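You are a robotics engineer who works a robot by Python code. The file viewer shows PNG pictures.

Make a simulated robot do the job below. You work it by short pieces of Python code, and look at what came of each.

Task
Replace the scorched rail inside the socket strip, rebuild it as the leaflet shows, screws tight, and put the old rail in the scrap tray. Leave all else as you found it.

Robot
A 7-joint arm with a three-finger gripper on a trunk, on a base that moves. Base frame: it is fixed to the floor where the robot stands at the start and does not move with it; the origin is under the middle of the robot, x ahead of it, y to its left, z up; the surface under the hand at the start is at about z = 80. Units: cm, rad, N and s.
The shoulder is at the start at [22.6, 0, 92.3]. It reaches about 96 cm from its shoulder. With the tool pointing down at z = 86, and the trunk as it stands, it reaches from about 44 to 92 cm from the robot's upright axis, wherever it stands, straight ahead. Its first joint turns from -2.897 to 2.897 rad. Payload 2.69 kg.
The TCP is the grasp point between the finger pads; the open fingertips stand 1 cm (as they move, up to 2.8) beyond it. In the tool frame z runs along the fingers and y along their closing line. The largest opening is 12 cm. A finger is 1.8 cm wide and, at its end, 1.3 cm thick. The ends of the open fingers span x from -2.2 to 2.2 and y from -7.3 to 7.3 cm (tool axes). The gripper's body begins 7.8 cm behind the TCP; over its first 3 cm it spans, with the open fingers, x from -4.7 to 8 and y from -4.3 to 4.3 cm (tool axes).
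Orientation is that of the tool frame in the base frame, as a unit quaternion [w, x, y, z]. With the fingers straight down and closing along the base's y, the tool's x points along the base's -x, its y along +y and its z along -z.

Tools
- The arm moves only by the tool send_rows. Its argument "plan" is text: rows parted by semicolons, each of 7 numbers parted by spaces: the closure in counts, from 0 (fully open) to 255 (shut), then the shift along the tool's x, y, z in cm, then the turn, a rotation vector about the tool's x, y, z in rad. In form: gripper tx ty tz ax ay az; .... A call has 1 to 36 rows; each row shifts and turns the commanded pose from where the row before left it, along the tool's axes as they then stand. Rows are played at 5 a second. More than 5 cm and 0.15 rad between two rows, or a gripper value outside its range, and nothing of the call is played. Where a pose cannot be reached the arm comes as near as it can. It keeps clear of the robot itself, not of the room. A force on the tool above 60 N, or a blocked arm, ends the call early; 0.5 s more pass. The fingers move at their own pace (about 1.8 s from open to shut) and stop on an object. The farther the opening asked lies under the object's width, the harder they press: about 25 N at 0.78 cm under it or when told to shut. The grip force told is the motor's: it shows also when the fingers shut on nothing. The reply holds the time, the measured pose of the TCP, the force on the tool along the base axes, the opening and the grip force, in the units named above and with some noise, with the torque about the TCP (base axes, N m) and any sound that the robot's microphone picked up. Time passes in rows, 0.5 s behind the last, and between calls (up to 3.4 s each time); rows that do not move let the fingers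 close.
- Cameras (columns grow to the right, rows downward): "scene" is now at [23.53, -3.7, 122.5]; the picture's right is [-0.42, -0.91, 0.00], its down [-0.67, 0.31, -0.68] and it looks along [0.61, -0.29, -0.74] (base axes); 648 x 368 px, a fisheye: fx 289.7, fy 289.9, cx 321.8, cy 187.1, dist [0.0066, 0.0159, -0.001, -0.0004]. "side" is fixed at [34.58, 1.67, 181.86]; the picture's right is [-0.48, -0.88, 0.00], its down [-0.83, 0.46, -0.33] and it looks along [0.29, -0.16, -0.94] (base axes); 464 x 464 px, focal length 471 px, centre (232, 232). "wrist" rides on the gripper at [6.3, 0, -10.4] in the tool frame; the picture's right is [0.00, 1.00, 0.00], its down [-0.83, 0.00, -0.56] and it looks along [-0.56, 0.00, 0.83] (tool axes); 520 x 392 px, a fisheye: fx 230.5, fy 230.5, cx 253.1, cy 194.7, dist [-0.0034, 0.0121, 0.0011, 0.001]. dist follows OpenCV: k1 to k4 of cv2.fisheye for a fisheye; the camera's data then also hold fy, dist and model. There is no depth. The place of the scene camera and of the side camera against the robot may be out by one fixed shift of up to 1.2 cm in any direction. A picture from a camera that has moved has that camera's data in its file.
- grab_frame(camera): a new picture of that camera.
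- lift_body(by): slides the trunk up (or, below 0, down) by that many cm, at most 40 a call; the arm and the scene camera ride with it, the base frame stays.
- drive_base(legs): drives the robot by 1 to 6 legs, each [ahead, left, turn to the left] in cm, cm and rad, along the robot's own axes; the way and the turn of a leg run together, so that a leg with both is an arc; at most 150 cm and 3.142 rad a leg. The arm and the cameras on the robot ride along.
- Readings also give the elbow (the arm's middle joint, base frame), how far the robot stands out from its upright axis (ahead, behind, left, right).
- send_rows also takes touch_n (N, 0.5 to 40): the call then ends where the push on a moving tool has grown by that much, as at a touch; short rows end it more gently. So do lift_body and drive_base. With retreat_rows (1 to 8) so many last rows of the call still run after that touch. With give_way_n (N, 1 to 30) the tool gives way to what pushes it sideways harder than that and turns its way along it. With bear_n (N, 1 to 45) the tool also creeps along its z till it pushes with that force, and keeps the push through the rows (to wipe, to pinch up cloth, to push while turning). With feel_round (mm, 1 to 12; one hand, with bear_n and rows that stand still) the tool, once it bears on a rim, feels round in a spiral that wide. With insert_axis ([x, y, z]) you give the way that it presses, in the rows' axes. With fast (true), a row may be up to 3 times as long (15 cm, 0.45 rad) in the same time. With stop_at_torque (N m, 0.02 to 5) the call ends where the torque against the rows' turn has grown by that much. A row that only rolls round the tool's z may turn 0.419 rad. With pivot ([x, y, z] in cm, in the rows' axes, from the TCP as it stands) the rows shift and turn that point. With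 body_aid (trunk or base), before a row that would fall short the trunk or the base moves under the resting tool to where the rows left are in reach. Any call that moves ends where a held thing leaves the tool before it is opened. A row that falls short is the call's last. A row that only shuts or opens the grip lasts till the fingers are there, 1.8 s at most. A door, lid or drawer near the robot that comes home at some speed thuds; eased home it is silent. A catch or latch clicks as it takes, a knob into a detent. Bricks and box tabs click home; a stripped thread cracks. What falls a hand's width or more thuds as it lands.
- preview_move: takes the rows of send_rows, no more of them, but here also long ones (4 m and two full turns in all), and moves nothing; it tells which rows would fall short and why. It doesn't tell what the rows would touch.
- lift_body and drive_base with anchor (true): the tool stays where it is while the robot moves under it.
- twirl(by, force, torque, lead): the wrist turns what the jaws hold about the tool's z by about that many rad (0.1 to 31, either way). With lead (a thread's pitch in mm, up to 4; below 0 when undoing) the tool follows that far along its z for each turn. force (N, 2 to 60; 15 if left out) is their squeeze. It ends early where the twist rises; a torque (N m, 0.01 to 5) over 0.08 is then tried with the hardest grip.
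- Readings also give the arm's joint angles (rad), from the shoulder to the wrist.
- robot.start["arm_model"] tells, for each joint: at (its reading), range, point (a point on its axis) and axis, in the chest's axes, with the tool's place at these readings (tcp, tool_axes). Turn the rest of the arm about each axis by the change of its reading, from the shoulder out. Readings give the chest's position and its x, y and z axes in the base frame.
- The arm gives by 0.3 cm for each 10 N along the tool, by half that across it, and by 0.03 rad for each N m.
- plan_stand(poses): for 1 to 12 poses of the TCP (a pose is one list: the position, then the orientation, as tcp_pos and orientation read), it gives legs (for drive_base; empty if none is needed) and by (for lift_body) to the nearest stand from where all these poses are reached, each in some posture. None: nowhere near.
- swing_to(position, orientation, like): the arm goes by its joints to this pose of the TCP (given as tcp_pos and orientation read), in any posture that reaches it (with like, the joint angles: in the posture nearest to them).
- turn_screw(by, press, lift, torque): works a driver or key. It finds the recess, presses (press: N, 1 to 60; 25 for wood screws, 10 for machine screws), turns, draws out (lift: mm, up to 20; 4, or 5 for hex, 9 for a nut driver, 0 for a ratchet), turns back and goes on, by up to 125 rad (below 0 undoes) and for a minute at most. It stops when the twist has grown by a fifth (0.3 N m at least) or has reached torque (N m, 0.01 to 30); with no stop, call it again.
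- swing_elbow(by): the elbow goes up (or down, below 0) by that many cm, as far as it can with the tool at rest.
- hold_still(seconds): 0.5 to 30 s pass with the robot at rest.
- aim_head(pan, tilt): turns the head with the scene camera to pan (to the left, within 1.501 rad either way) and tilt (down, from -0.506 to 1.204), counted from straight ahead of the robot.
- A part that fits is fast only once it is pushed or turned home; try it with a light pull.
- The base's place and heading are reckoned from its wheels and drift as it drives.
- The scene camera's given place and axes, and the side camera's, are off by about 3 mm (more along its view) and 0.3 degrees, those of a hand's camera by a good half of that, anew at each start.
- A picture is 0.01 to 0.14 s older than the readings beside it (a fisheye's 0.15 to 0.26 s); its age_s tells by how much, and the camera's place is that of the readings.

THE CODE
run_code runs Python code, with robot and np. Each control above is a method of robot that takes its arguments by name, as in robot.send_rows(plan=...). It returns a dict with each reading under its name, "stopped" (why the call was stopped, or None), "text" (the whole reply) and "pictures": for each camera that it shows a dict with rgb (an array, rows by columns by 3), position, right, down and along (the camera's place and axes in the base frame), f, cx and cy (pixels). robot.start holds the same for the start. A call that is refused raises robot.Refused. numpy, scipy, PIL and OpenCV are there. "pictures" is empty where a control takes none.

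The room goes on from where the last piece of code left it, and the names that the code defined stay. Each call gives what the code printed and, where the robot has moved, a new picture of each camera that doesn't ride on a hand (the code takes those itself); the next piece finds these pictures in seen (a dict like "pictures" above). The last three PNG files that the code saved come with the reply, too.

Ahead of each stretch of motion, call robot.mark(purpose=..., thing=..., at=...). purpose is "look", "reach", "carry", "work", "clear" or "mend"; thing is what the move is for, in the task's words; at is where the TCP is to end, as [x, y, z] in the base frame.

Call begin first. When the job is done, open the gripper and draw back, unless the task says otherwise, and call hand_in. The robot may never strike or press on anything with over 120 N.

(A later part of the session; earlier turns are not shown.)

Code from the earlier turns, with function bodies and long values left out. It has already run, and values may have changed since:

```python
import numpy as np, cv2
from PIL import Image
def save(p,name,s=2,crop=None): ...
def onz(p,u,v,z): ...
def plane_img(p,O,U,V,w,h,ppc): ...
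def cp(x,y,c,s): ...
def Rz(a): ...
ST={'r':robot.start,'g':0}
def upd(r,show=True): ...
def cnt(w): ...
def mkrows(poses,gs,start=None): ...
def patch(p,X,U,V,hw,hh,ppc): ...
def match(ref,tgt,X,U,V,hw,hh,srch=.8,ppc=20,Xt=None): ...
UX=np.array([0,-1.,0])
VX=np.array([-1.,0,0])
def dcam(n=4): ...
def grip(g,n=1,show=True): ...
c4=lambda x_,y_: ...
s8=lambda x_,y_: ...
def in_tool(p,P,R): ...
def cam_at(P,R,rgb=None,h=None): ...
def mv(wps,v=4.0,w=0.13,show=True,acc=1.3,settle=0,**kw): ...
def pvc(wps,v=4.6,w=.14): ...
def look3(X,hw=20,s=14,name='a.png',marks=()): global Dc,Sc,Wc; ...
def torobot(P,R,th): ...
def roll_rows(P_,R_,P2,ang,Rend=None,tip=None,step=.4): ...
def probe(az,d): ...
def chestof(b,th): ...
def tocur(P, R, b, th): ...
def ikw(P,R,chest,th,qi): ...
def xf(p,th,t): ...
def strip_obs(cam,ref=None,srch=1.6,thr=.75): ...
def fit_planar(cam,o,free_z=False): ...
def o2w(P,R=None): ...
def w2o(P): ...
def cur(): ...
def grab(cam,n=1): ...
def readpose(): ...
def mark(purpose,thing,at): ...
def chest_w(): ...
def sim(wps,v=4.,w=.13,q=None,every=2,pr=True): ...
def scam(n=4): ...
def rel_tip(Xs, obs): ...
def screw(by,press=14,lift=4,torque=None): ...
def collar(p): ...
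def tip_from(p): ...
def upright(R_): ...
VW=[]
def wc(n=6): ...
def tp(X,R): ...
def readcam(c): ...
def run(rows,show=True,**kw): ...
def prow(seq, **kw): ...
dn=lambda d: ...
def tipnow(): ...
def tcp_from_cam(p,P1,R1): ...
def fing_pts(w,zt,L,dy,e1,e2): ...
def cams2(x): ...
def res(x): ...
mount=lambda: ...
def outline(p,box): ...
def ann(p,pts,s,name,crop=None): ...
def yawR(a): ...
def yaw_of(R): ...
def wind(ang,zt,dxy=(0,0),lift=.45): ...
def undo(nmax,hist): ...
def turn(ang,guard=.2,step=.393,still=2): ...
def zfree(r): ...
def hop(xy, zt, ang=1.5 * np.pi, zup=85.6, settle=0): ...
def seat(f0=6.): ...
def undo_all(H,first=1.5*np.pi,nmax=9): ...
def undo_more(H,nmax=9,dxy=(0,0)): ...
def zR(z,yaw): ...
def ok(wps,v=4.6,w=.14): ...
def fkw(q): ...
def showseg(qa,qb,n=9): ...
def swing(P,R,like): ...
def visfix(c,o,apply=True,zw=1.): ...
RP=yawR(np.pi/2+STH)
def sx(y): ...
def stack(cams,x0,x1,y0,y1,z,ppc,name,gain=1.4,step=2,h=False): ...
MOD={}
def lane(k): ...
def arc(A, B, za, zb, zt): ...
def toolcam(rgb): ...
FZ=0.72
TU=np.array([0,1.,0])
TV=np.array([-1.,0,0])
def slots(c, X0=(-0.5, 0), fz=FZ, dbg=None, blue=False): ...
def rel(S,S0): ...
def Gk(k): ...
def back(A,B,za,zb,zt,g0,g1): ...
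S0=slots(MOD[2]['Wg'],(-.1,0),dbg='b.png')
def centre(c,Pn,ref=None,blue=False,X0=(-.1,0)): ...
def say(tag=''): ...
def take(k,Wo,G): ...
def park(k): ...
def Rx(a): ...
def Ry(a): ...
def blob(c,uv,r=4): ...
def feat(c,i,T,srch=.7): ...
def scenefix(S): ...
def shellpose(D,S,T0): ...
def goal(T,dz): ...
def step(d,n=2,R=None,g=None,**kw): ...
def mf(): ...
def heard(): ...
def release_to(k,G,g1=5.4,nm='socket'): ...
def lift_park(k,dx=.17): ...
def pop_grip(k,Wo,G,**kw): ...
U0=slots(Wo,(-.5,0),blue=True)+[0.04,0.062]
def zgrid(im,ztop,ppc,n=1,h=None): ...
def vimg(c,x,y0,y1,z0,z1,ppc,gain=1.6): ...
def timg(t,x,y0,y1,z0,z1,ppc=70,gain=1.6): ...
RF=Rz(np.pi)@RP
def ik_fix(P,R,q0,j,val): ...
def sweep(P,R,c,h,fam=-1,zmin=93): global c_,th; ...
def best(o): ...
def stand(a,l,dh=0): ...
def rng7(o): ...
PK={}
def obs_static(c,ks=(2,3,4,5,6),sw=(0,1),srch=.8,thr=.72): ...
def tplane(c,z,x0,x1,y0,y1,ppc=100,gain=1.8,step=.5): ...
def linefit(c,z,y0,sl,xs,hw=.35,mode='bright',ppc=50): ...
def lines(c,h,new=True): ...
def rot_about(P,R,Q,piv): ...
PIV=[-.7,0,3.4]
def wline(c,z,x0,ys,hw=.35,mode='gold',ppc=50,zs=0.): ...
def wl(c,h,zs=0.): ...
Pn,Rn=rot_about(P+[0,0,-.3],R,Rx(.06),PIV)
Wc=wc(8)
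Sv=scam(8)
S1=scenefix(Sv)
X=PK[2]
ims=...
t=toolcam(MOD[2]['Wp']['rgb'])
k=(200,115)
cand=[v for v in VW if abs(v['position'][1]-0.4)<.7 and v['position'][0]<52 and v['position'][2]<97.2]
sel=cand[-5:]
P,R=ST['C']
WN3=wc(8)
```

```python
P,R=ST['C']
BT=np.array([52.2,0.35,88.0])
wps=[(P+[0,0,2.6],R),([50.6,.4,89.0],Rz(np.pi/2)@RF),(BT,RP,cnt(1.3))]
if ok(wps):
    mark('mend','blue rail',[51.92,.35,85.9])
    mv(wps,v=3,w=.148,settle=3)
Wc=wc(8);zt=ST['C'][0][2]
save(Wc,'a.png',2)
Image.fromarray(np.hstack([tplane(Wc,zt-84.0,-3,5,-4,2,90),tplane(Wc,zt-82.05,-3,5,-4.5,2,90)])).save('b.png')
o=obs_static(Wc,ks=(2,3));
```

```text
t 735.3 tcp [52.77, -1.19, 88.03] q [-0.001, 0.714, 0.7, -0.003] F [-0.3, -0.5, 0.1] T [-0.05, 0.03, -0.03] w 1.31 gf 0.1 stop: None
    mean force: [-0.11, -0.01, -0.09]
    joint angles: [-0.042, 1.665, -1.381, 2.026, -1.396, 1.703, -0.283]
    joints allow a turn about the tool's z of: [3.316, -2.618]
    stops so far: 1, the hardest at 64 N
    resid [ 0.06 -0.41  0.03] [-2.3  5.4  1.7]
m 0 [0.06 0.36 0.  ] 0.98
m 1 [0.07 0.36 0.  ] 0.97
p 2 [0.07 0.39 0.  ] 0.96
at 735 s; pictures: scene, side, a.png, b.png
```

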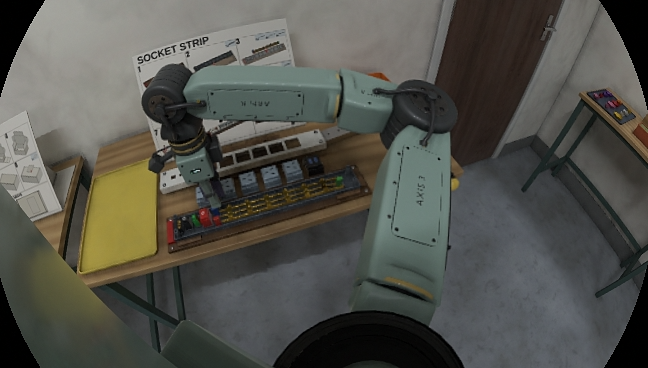

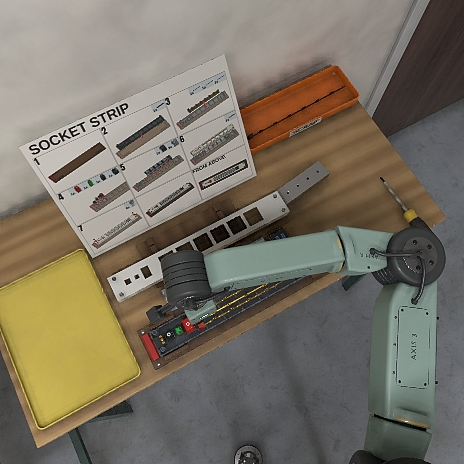

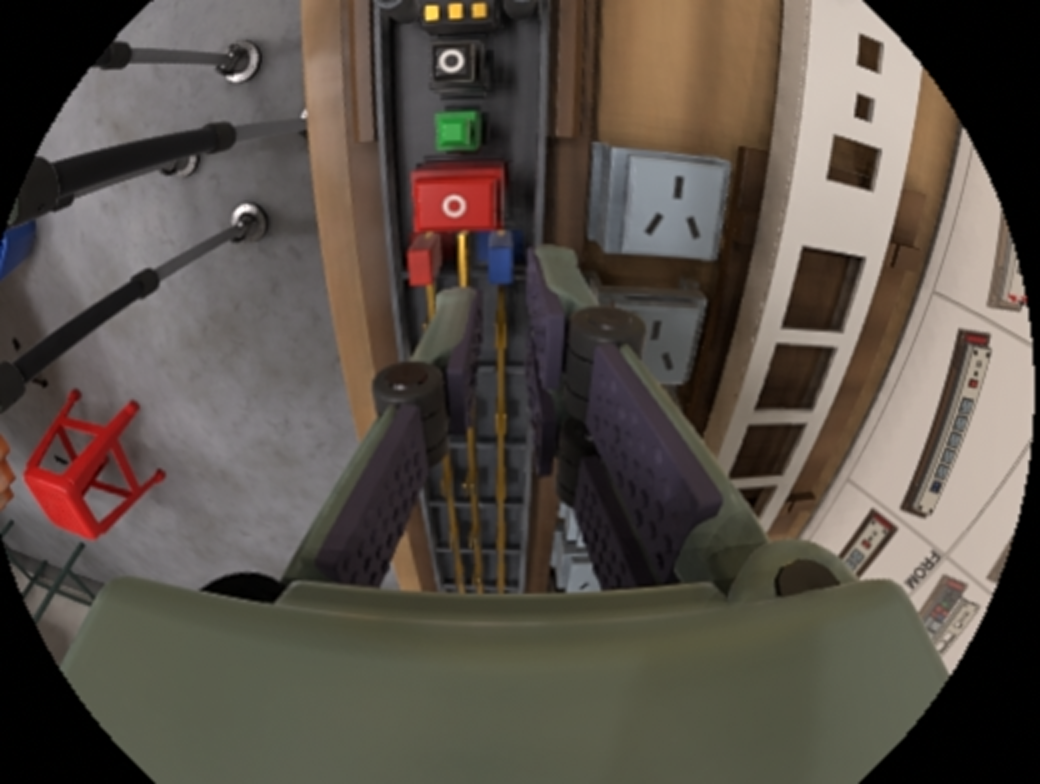

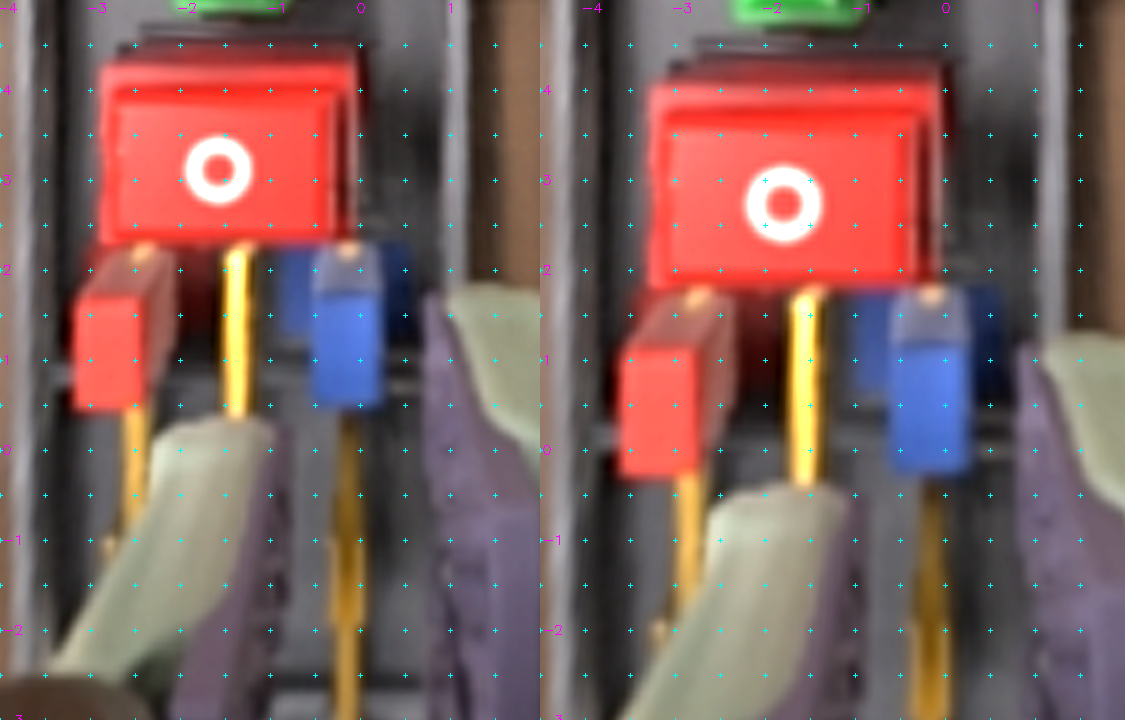

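```python
ST['C']=(ST['C'][0]+[-.07,-.37,0],RP)
GT=np.array([50.45,-26.45,87.6])
mark('mend','green rail',[50.68,-26.45,85.7])
mv([([51.0,-18,88.1],RP,cnt(1.8)),(GT,RP)],v=4,settle=3,show=False);say()
Wc=wc(8);zt=ST['C'][0][2]
save(Wc,'a.png',2)
Image.fromarray(np.hstack([tplane(Wc,zt-84.0,-3,5,-3,3,90),tplane(Wc,zt-82.05,-3,5,-3,3,90)])).save('b.png')
```

```text
t 738.0 P [ 50.4  -26.35  87.71] F [0.5, -0.1, 0.6] w 1.73 ['mean force: [-0.13, -0.43, -0.17]'] None
at 738 s; pictures: scene, side, a.png, b.png
```

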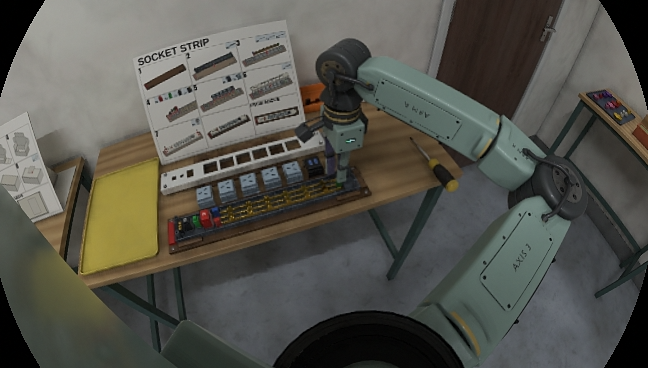

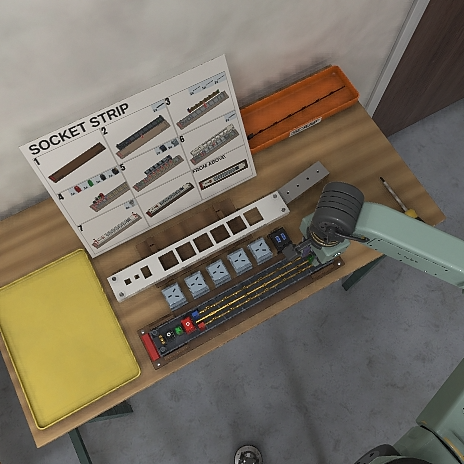

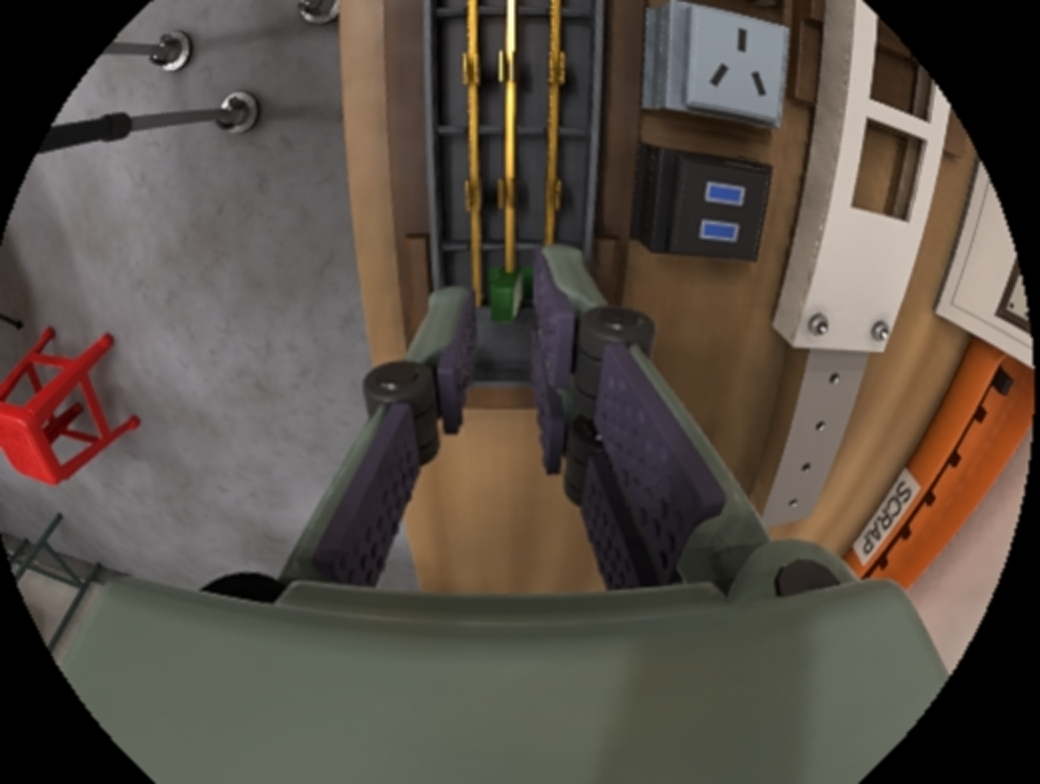

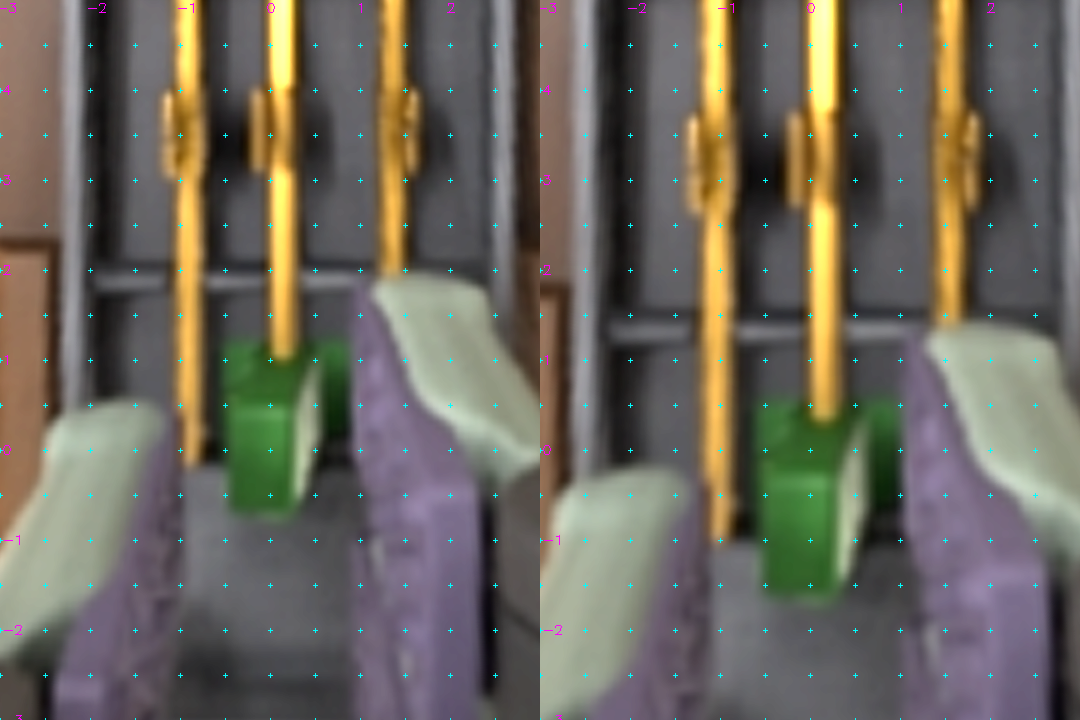

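```python
P,R=ST['C']
A=P+R@np.array([.45,.23,0]);A[2]=85.98
mv([(A+[-.1,0,.7],R),(A,R)],v=.7,touch_n=3,show=False);say()
grip(239,2,show=False);say()
Wa=wc(6)
grip(cnt(1.5),2,show=False);say()
Wc=wc(8);zt=ST['C'][0][2]
Image.fromarray(np.hstack([tplane(Wa,zt-84.0,-3,8,-3,3,70),tplane(Wc,zt-84.0,-3,8,-3,3,70)])).save('b.png')
```

```text
t 739.5 P [ 50.78 -25.96  86.03] F [-0.6, 0.0, -0.6] w 1.73 [] None
 t 740.2 P [ 50.78 -25.96  86.03] F [0.1, -0.1, 0.4] w 0.79 ['mean force: [0.48, -0.08, 0.21]'] None
 t 741.0 P [ 50.78 -25.96  86.03] F [0.7, -0.4, 0.1] w 1.5 ['mean force: [0.04, 0.02, -0.36]'] None
at 741 s; pictures: scene, side, b.png
```

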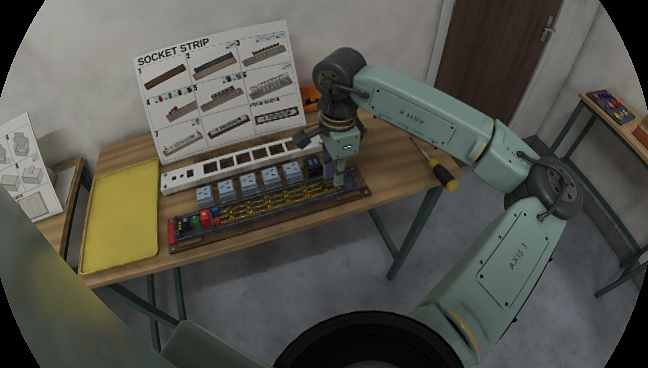

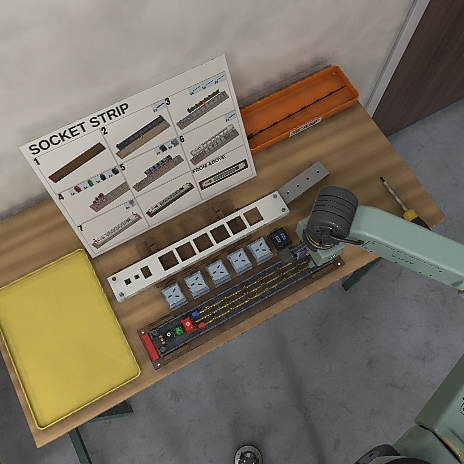

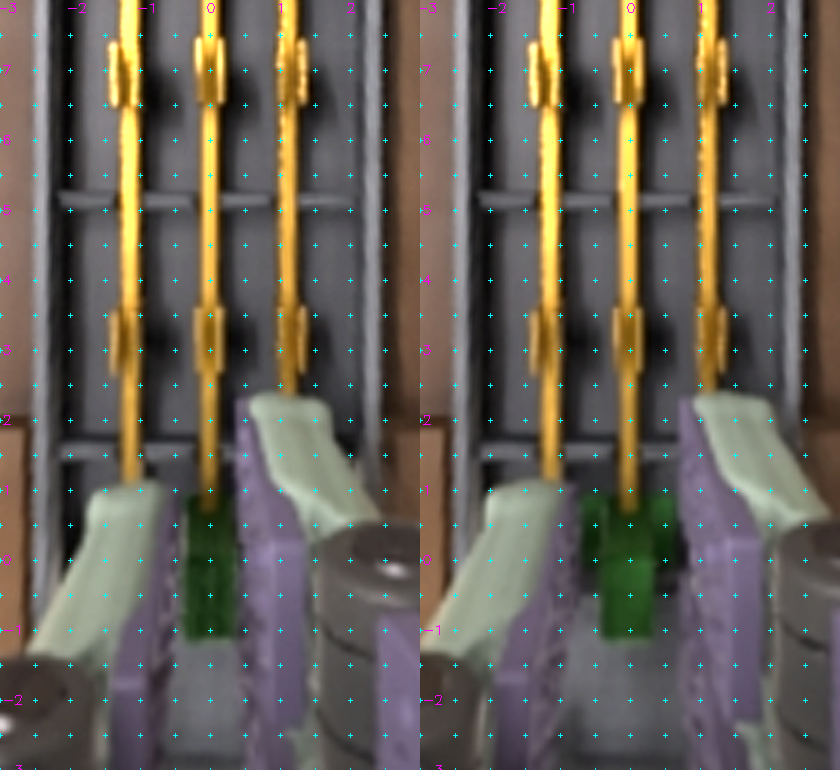

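```python
M=MOD[7];S=slots(M['Wr'],(-.4,0),blue=True).mean(0);PK[7]=M['L']+RP@np.r_[S,FZ];PK[7][2]=83.47
def lane_target(c,k):
    M=MOD[k];ref=cam_at(M['L'],RP,M['Wr']['rgb']);Y,cc=match(ref,c,PK[k],UX,VX,1.1,1.1,.8)
    S=(S0 if k<7 else U0).mean(0)
    if Y is None or cc<.6: print('no match',k,cc);Y=PK[k]
    else: print('lane',k,(Y-PK[k]).round(2),round(float(cc),2))
    return np.r_[(Y-RP@np.r_[S,0])[:2],84.2]
def fetch(k,c,za=87.3):
    L=lane_target(c,k);P=ST['C'][0];nm='socket' if k<7 else 'USB module'
    mark('reach',nm,L)
    g0=ST['g'];w=arc(P,L,za,87.0,88.6);gs=[g0,cnt(4.0) if g0>180 else g0,cnt(5.1),cnt(5.1),cnt(5.1)]
    mv([(p,r,g) for (p,r),g in zip(w,gs)],v=2.4,acc=1.1,settle=3,show=False);say('at')
    Wo=wc()
    d=rel(slots(Wo,(-.4,0),blue=True),U0) if k==7 else rel(slots(Wo,(-.1,0)),S0);print('off',d.round(3))
    assert abs(d[0])<.4 and abs(d[1])<.35 and abs(d[2])<.08 and abs(d[3]-1)<.03
    dz=(1-d[3])*11.1 if k<7 else 0.
    return L,Wo,d
L,Wo,d=fetch(7,Wc,87.6)
save(Wo,'a.png',2)
# teach: seat of each module against walls and ribs
def seatfeat(c,zt,xr=5.8,dbg=False):
    xs=np.arange(2.8,8.8,.25)
    n=linefit(c,zt-82.47,-2.72,0,xs,hw=.45);f=linefit(c,zt-82.47,2.72,0,xs,hw=.45)
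    y0=(n[0]+f[0])/2;sl=(n[1]+f[1])/2
    t=toolcam(c['rgb']);prof=0
    for yy in (-1.95,-.65,.65,1.95):
        a=patch(t,[xr,y0+sl*xr+yy,zt-81.75],TU,TV,.2,.8,50).mean(2).mean(1);prof=prof+a/np.median(a)
    from scipy.ndimage import gaussian_filter1d as gf
    p=gf(prof,3)-gf(prof,14);i=np.argmax(p[8:-8])+8;di=.5*(p[i-1]-p[i+1])/(p[i-1]-2*p[i]+p[i+1])
    return np.array([xr-(i+di-40)/50,y0+sl*5.8,sl,f[0]-n[0]+(f[1]-n[1])*5.8,n[2]+f[2],p[i]])
for k in range(3,8):
    M=MOD[k];s=slots(M['Wo'],(-.4,0),blue=True).mean(0)-U0.mean(0) if k==7 else slots(M['Wo'],(-.1,0)).mean(0)-S0.mean(0)
    f=seatfeat(M['Wo'],85.45);print(k,f.round(3),'rib-mod %.3f  centre-mod %.3f'%(f[0]-s[0],f[1]-f[2]*6.1-s[1]))
```

```text
lane 7 [-0.18 -0.29  0.  ] 0.97
at t 743.5 P [ 57.62 -22.91  84.27] F [-0.4, -0.1, 0.5] w 5.03 ['mean force: [-0.23, -0.23, -0.31]'] None
off [ 0.031  0.127 -0.     0.99 ]
3 [ 5.951 -0.066  0.005  5.523  0.026  0.606] rib-mod 6.053  centre-mod -0.090
4 [ 5.914 -0.053 -0.007  5.53   0.026  0.586] rib-mod 6.117  centre-mod -0.061
5 [ 6.179 -0.083 -0.006  5.461  0.028  0.479] rib-mod 6.066  centre-mod -0.032
6 [ 5.983 -0.102  0.003  5.46   0.029  0.29 ] rib-mod 6.061  centre-mod -0.036
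7 [ 6.095 -0.095  0.002  5.467  0.025  0.759] rib-mod 6.135  centre-mod -0.042
at 744 s; pictures: scene, side, a.png
```

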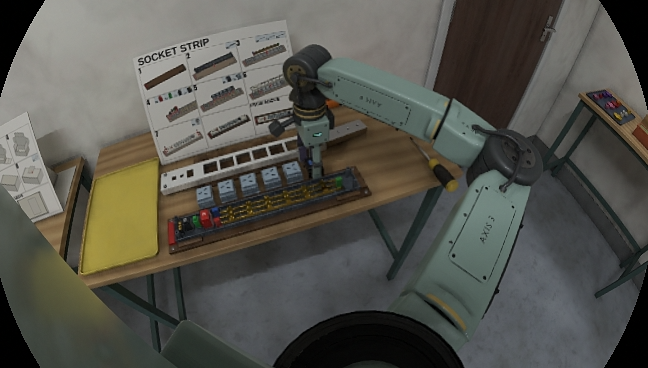

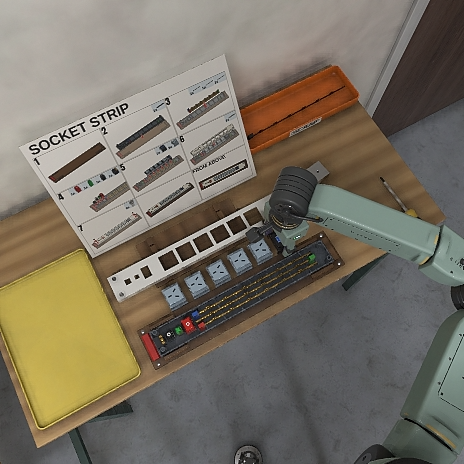

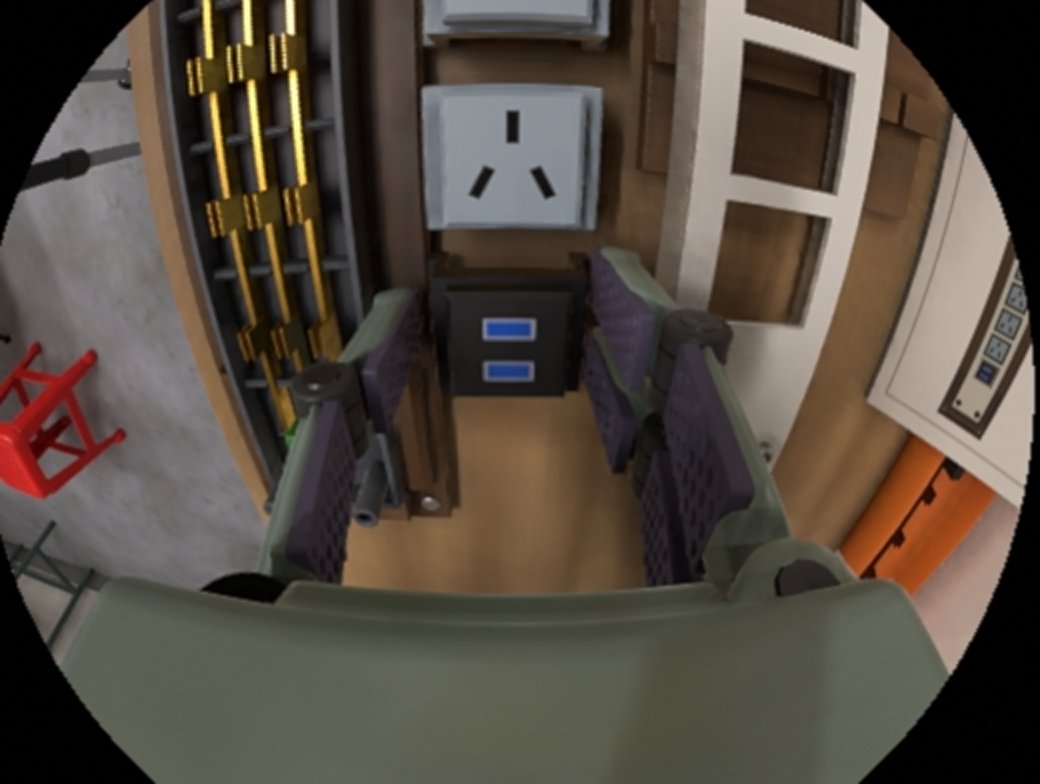

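```python
OFF=np.array([-.05,-.25,0.])
def modpos(c,k):
    d=rel(slots(c,(-.4,0),blue=True),U0) if k==7 else rel(slots(c,(-.1,0)),S0)
    dz=(1-d[3])*11.1
    if k==7: dz=0.
    return np.array([d[0]-.6*dz,d[1],dz,d[2]])
def hover(k):
    nm='socket' if k<7 else 'USB module'
    grip(255,2,show=False);say('closed');assert abs(ST['r']['gripper_width']-4.41)<.12
    G=Gk(k)+OFF;P=ST['C'][0]
    mark('carry',nm,G)
    mv(arc(P,G+[0,0,2.8],88.0,89.2,90.1),v=2.6,acc=1.0,settle=4,show=False);say('hover')
    return wc(8),G
def seat_err(c,k):
    m=modpos(c,k);f=seatfeat(c,ST['C'][0][2])
    e=np.array([f[0]-6.16-m[0],f[1]+.057-m[1]-f[2]*6.1*.5,m[2]]);print('mod',m.round(3),'feat',f.round(3),'err',e.round(3));return e
Wh,G=hover(7)
e=seat_err(Wh,7)
save(Wh,'a.png',2)
```

```text
closed t 744.5 P [ 57.69 -22.74  84.22] F [3.7, -0.6, 0.8] w 4.4 ['mean force: [1.89, -0.36, 0.66]'] None
hover t 747.2 P [ 50.74 -22.77  88.28] F [0.3, 0.4, -1.0] w 4.4 ['mean force: [0.02, -0.26, -0.36]'] None
mod [ 0.05  -0.027  0.    -0.001] feat [ 6.113 -0.108  0.002  5.432  0.027  0.76 ] err [-0.097 -0.03   0.   ]
at 747 s; pictures: scene, side, a.png
```

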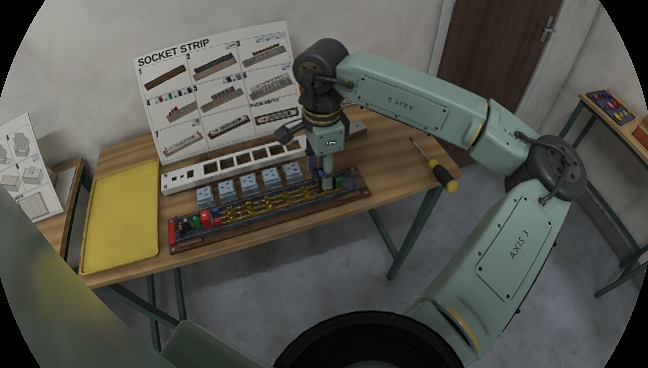

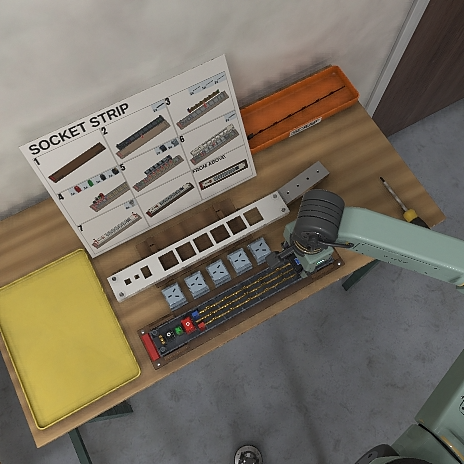

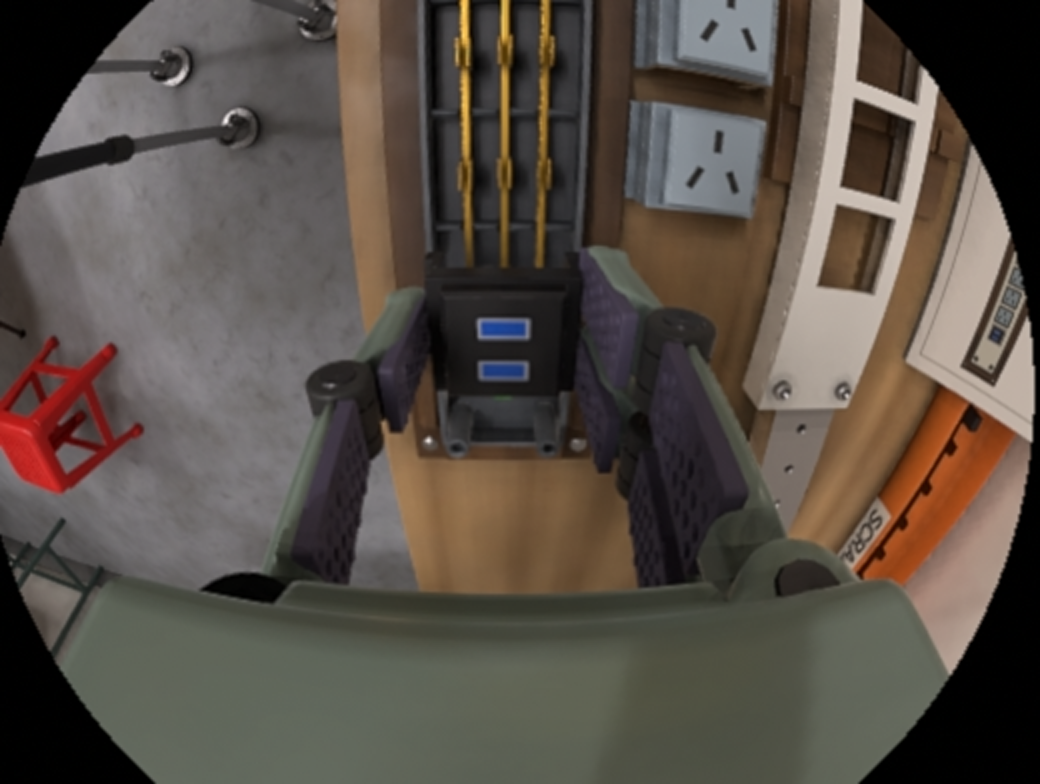

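```python
def insert(k,e):
    P,R=ST['C'];A=P+R@np.r_[e[:2],0];zs=85.42-e[2]*0+ (e[2] if k<7 else 0)
    r=mv([(np.r_[A[:2],87.4],RP),(np.r_[A[:2],zs+.35],RP)],v=.5,touch_n=4,show=False);say('in')
    if r['stopped']: return False
    mark('work','socket' if k<7 else 'USB module',np.r_[A[:2],zs])
    r=mv([(np.r_[A[:2],zs-.3],RP)],v=.2,settle=2,show=False);say('push');print(r['torque'])
    return heard()
e[0]=-.07
h=insert(7,e);print(h)
Wc=wc(8);print(seat_err(Wc,7));save(Wc,'a.png',2)
```

```text
in t 749.1 P [ 50.75 -22.79  85.74] F [-0.6, -0.4, -0.4] w 4.4 [] None
push t 750.8 P [ 50.68 -22.79  85.59] F [1.3, 2.0, 9.7] w 4.4 ['mean force: [0.71, 1.91, 9.56]', 'heard: snap'] None
[0.0, 0.25, 0.02]
snap
mod [ 0.05  -0.027  0.    -0.001] feat [ 6.059 -0.068  0.009  5.35   0.052  0.867] err [-0.151 -0.01   0.   ]
[-0.151 -0.01   0.   ]
at 751 s; pictures: scene, side, a.png
```

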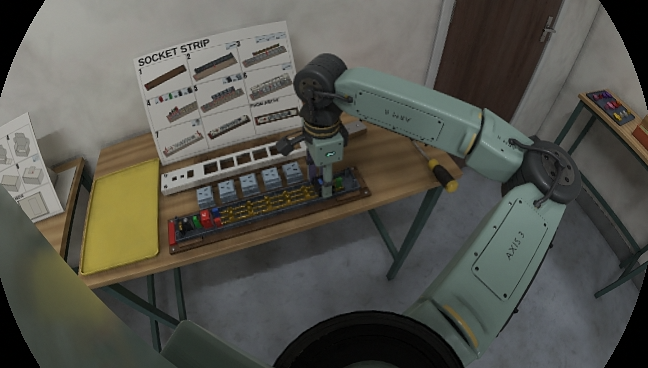

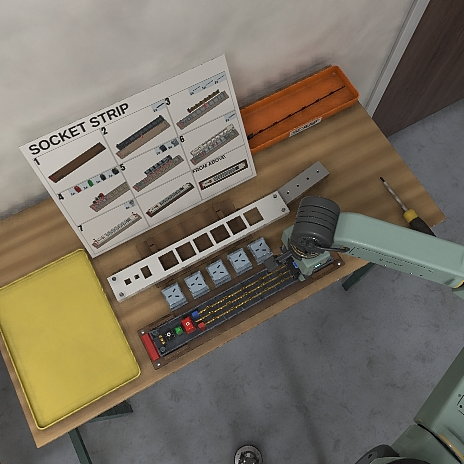

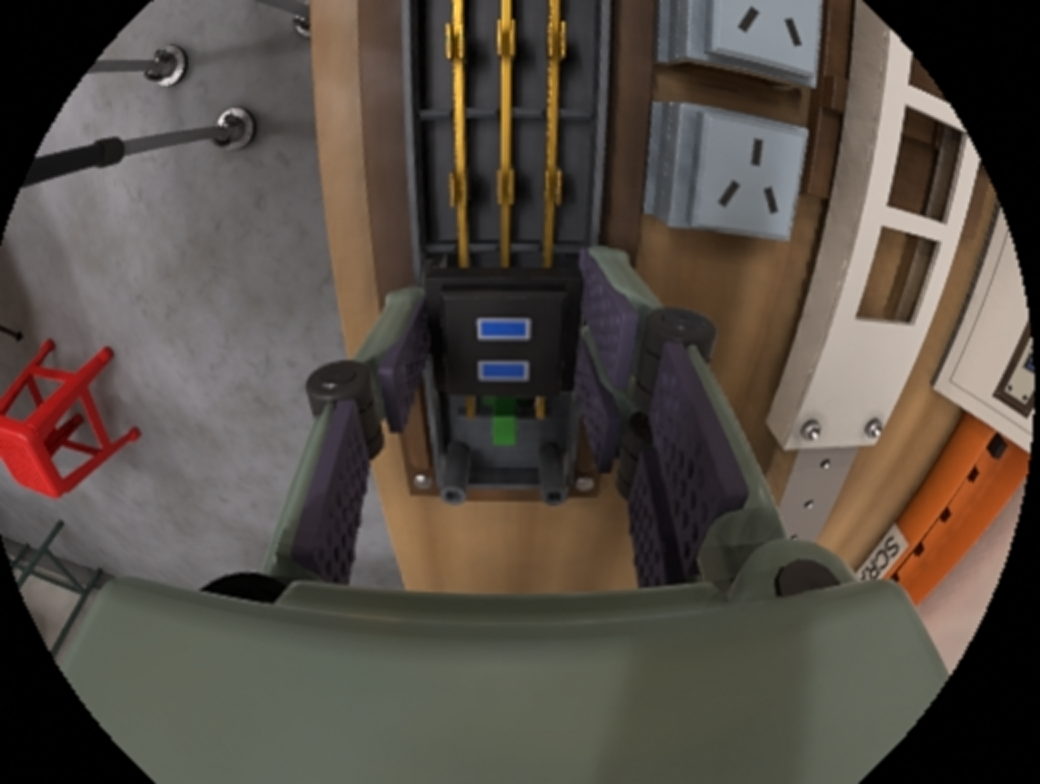

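```python
def let_go(k):
    P,R=ST['C'];nm='socket' if k<7 else 'USB module'
    mark('clear',nm,P+[0,0,3])
    step_q(np.array([0,0,.3]),cnt(5.15));say('open')
    MOD[k]['Wend']=wc();return MOD[k]['Wend']
def step_q(d,g):
    P,R=ST['C'];rows=mkrows([(P+d,R),(P+d,R)],[ST['g'],g],(P,R))
    upd(robot.send_rows(plan='; '.join(rows)),False);ST['g']=g;ST['C']=(P+d,R)
def put_back(k,c):
    L,Wo,d=fetch(k,c)
    Wh,G=hover(k);MOD[k]['Wh']=Wh
    e=seat_err(Wh,k)
    assert abs(e[0])<.4 and abs(e[1])<.3
    return insert(k,e)
c=let_go(7)
h=put_back(6,c);print(h)
Wc=wc(8);print(seat_err(Wc,6));save(Wc,'a.png',2)
```

```text
open t 751.5 P [ 50.65 -22.87  85.38] F [-1.1, 0.2, -0.3] w 5.1 [] None
lane 6 [-0.21 -0.22  0.  ] 0.88
at t 754.2 P [ 57.66 -17.61  84.21] F [-0.3, -0.3, 0.1] w 5.1 ['mean force: [0.11, 0.04, 0.01]'] None
off [-0.039  0.07  -0.004  0.989]
closed t 755.2 P [ 57.67 -17.61  84.21] F [0.2, -0.1, -0.2] w 4.39 ['mean force: [0.3, 0.25, 0.23]'] None
hover t 757.9 P [ 50.75 -18.53  88.34] F [-1.0, -0.2, -0.5] w 4.39 ['mean force: [-0.11, 0.08, -0.19]'] None
mod [-0.07   0.008  0.058 -0.005] feat [ 6.066 -0.102 -0.     5.435  0.03   0.716] err [-0.024 -0.052  0.058]
in t 759.8 P [ 50.66 -18.57  85.92] F [0.4, -0.5, 0.3] w 4.39 [] None
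push t 761.5 P [ 50.65 -18.56  85.6 ] F [0.1, 1.4, 7.7] w 4.39 ['mean force: [0.09, 1.81, 7.38]', 'heard: snap'] None
[-0.06, -0.11, -0.02]
snap
mod [-0.085  0.009  0.086 -0.004] feat [ 6.037 -0.06   0.005  5.399  0.042  0.732] err [-0.038 -0.027  0.086]
[-0.038 -0.027  0.086]
at 762 s; pictures: scene, side, a.png
```

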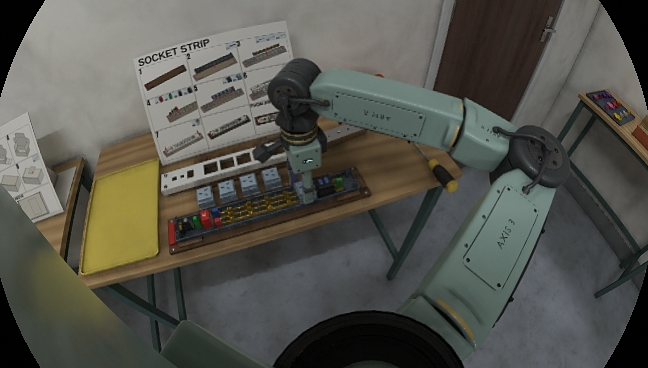

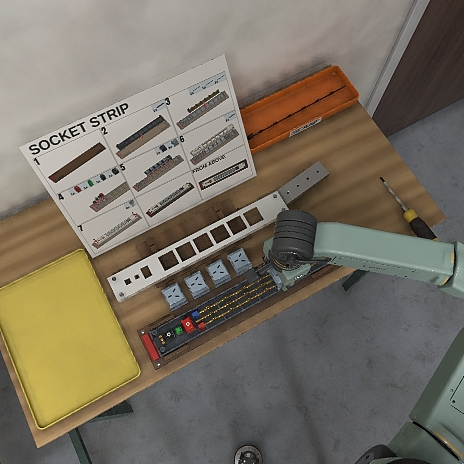

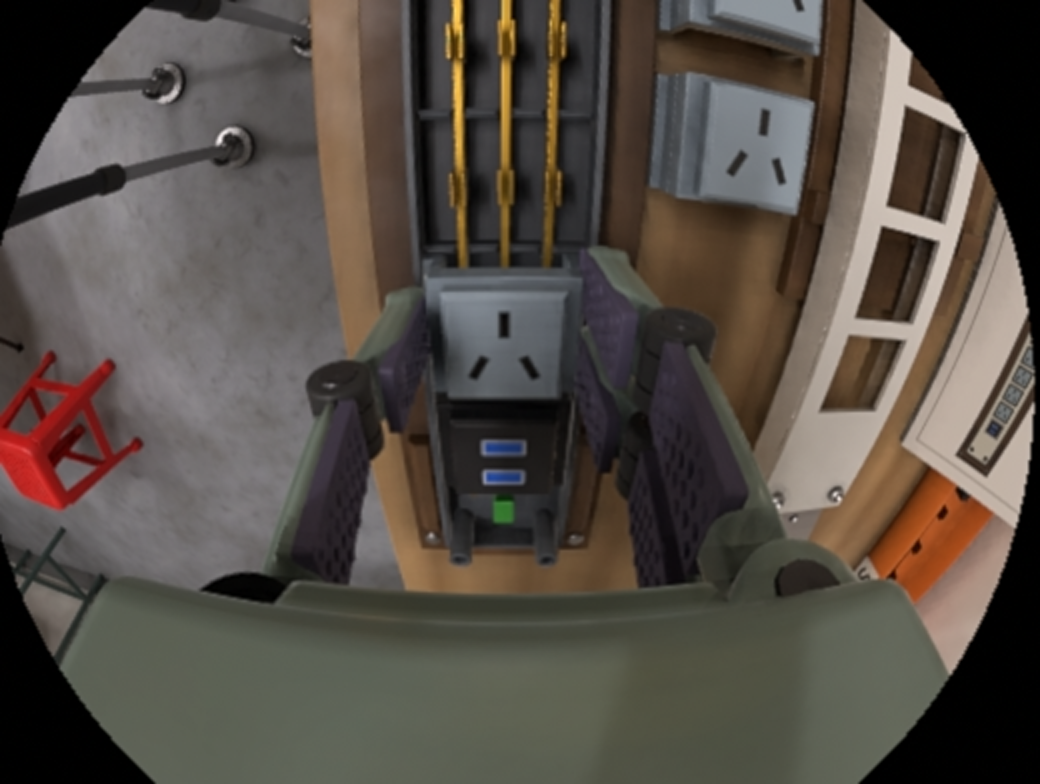

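```python
k=6
for k in (5,4,3):
    c=let_go(k+1)
    if heard(): break
    h=put_back(k,c);print('==',k,h)
    Wc=wc(8);seat_err(Wc,k)
    if h!='snap': break
save(Wc,'a.png',2)
```

```text
open t 762.2 P [ 50.66 -18.56  85.6 ] F [0.3, -0.6, -0.6] w 5.09 [] None
lane 5 [-0.12 -0.26  0.  ] 0.85
at t 764.9 P [ 57.76 -12.56  84.21] F [-0.1, -0.4, 0.3] w 5.09 ['mean force: [-0.22, 0.24, -0.4]'] None
off [0.03  0.11  0.002 0.993]
closed t 765.9 P [ 57.76 -12.56  84.22] F [-0.2, 0.0, 0.3] w 4.4 ['mean force: [-0.12, 0.28, 0.07]'] None
hover t 768.6 P [ 50.74 -14.52  88.17] F [-0.9, -0.6, -0.6] w 4.4 ['mean force: [-0.06, 0.04, -0.14]'] None
mod [-0.027  0.006  0.099 -0.005] feat [ 6.185 -0.118 -0.004  5.493  0.022  0.633] err [ 0.052 -0.056  0.099]
in t 770.5 P [ 50.66 -14.45  85.95] F [0.9, -0.4, 2.3] w 4.4 [] None
push t 772.2 P [ 50.7  -14.44  85.55] F [-0.6, -0.8, 8.2] w 4.4 ['mean force: [-0.39, -0.29, 8.22]', 'heard: snap'] None
[0.0, 0.03, 0.02]
== 5 snap
mod [-0.038  0.008  0.119 -0.004] feat [ 6.101 -0.079 -0.003  5.445  0.035  0.536] err [-0.021 -0.022  0.119]
open t 772.9 P [ 50.58 -14.43  85.39] F [0.7, -0.2, -0.1] w 5.13 [] None
lane 4 [-0.09 -0.21  0.  ] 0.87
at t 775.6 P [57.9  -7.15 84.17] F [0.0, -0.2, -0.7] w 5.13 ['mean force: [-0.07, 0.06, -0.37]'] None
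off [-0.077 -0.009  0.001  0.995]
closed t 776.6 P [57.9  -7.15 84.18] F [0.3, 0.2, 0.1] w 4.39 ['mean force: [0.26, 0.08, 0.01]'] None
hover t 779.3 P [ 50.61 -10.24  88.08] F [0.9, 0.3, 0.6] w 4.39 ['mean force: [0.26, 0.03, 0.06]'] None
mod [-0.073  0.007  0.01  -0.001] feat [ 6.089 -0.118 -0.005  5.522  0.021  0.619] err [ 0.001 -0.052  0.01 ]
in t 781.2 P [ 50.66 -10.21  85.73] F [-0.5, 0.6, 0.1] w 4.39 [] None
push t 782.9 P [ 50.69 -10.09  85.53] F [0.7, 1.0, 9.6] w 4.39 ['mean force: [1.67, 1.12, 10.13]', 'heard: snap'] None
[0.03, 0.07, -0.02]
== 4 snap
mod [-0.081  0.009  0.023 -0.001] feat [ 6.029 -0.085 -0.003  5.487  0.032  0.662] err [-0.049 -0.029  0.023]
open t 783.6 P [ 50.69 -10.34  85.36] F [-0.3, -0.7, -0.7] w 5.11 [] None
lane 3 [-0.1  -0.07  0.  ] 0.91
at t 786.3 P [57.86 -1.79 84.08] F [0.3, -0.1, 0.3] w 5.11 ['mean force: [0.02, -0.15, -0.32]'] None
off [-0.283 -0.001  0.001  1.006]
closed t 787.3 P [57.86 -1.79 84.1 ] F [0.2, 0.5, -0.5] w 4.39 ['mean force: [0.0, -0.21, 0.0]'] None
hover t 790.0 P [50.64 -6.11 88.18] F [0.4, 0.4, -0.7] w 4.39 ['mean force: [-0.06, 0.07, -0.06]'] None
mod [-0.171  0.001 -0.083  0.004] feat [ 6.156 -0.095  0.003  5.512  0.026  0.268] err [ 0.168 -0.048 -0.083]
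in t 791.9 P [50.66 -5.89 85.47] F [-0.2, -0.6, -0.4] w 4.39 [] None
push t 793.6 P [50.73 -5.86 85.35] F [1.4, 1.6, 10.0] w 4.39 ['mean force: [1.39, 1.67, 9.97]', 'heard: snap'] None
[-0.01, 0.08, -0.02]
== 3 snap
mod [-0.182  0.002 -0.064  0.003] feat [ 5.904 -0.075  0.005  5.496  0.034  0.408] err [-0.074 -0.036 -0.064]
at 794 s; pictures: scene, side, a.png
```

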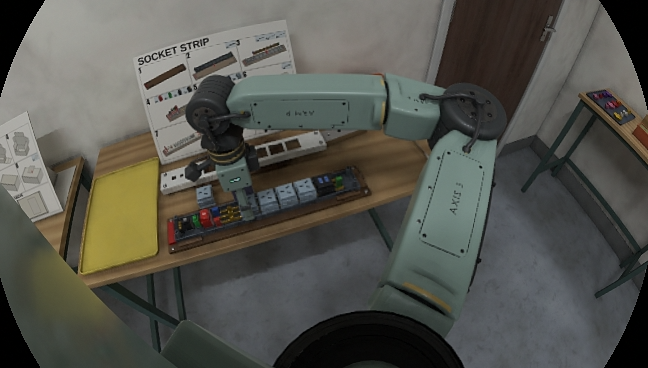

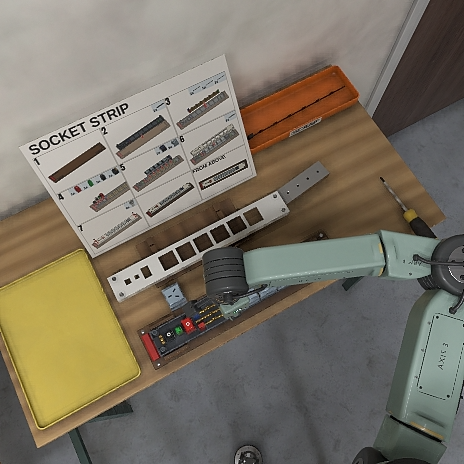

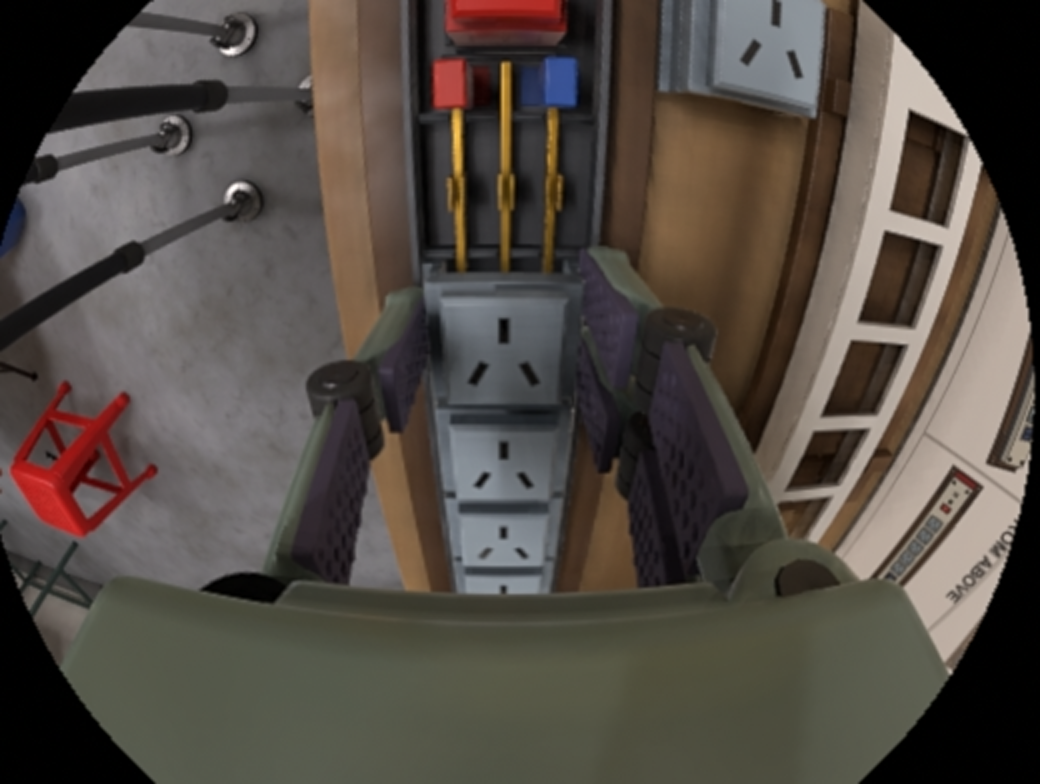

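```python
def Ofeat(c,zt):
    t=toolcam(c['rgb']);a=patch(t,[4.9,0,zt-84.48],TU,TV,.8,.8,50);g=a[...,1];w=np.clip(g-(np.median(g)+.4*(g.max()-np.median(g))),0,None)
    yy,xx=np.indices(w.shape);return np.array([4.9-((w*yy).sum()/w.sum()-40)/50,((w*xx).sum()/w.sum()-40)/50])
A=MOD[2]['Wo'];mA=modpos(A,2);DO=Ofeat(A,85.45+mA[2])-mA[:2];print(mA,DO)
A=MOD[2]['Wg'];mA=modpos(A,2);print(mA,Ofeat(A,85.45+mA[2])-mA[:2])
c=let_go(3)
L,Wo,d=fetch(2,c)
Wh,G=hover(2)
m=modpos(Wh,2);e=np.r_[Ofeat(Wh,ST['C'][0][2]+.03)-DO-m[:2],m[2]];print(m,e,seatfeat(Wh,ST['C'][0][2]))
save(Wh,'a.png',2)
```

```text
[-0.017  0.166  0.165  0.008] [5.06  0.006]
[0. 0. 0. 0.] [5.037 0.052]
open t 794.3 P [50.59 -5.91 85.36] F [0.0, -0.6, 0.2] w 5.1 [] None
lane 2 [ 0.02 -0.06  0.  ] 0.78
at t 797.2 P [57.98  3.26 84.15] F [-0.1, -0.2, 1.6] w 5.19 ['mean force: [0.1, 0.15, 1.53]'] None
off [ 0.124 -0.158 -0.     0.994]
closed t 798.2 P [57.98  3.25 84.14] F [0.8, -0.3, -0.4] w 4.38 ['mean force: [0.07, 0.18, 0.55]'] None
hover t 801.1 P [50.69 -1.98 88.21] F [-0.4, 0.4, -0.6] w 4.38 ['mean force: [0.11, 0.03, -0.15]'] None
[ 0.052  0.01   0.114 -0.002] [ 0.111 -0.08   0.114] [ 5.783 -0.108  0.014  5.512  0.046  0.13 ]
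at 801 s; pictures: scene, side, a.png
```

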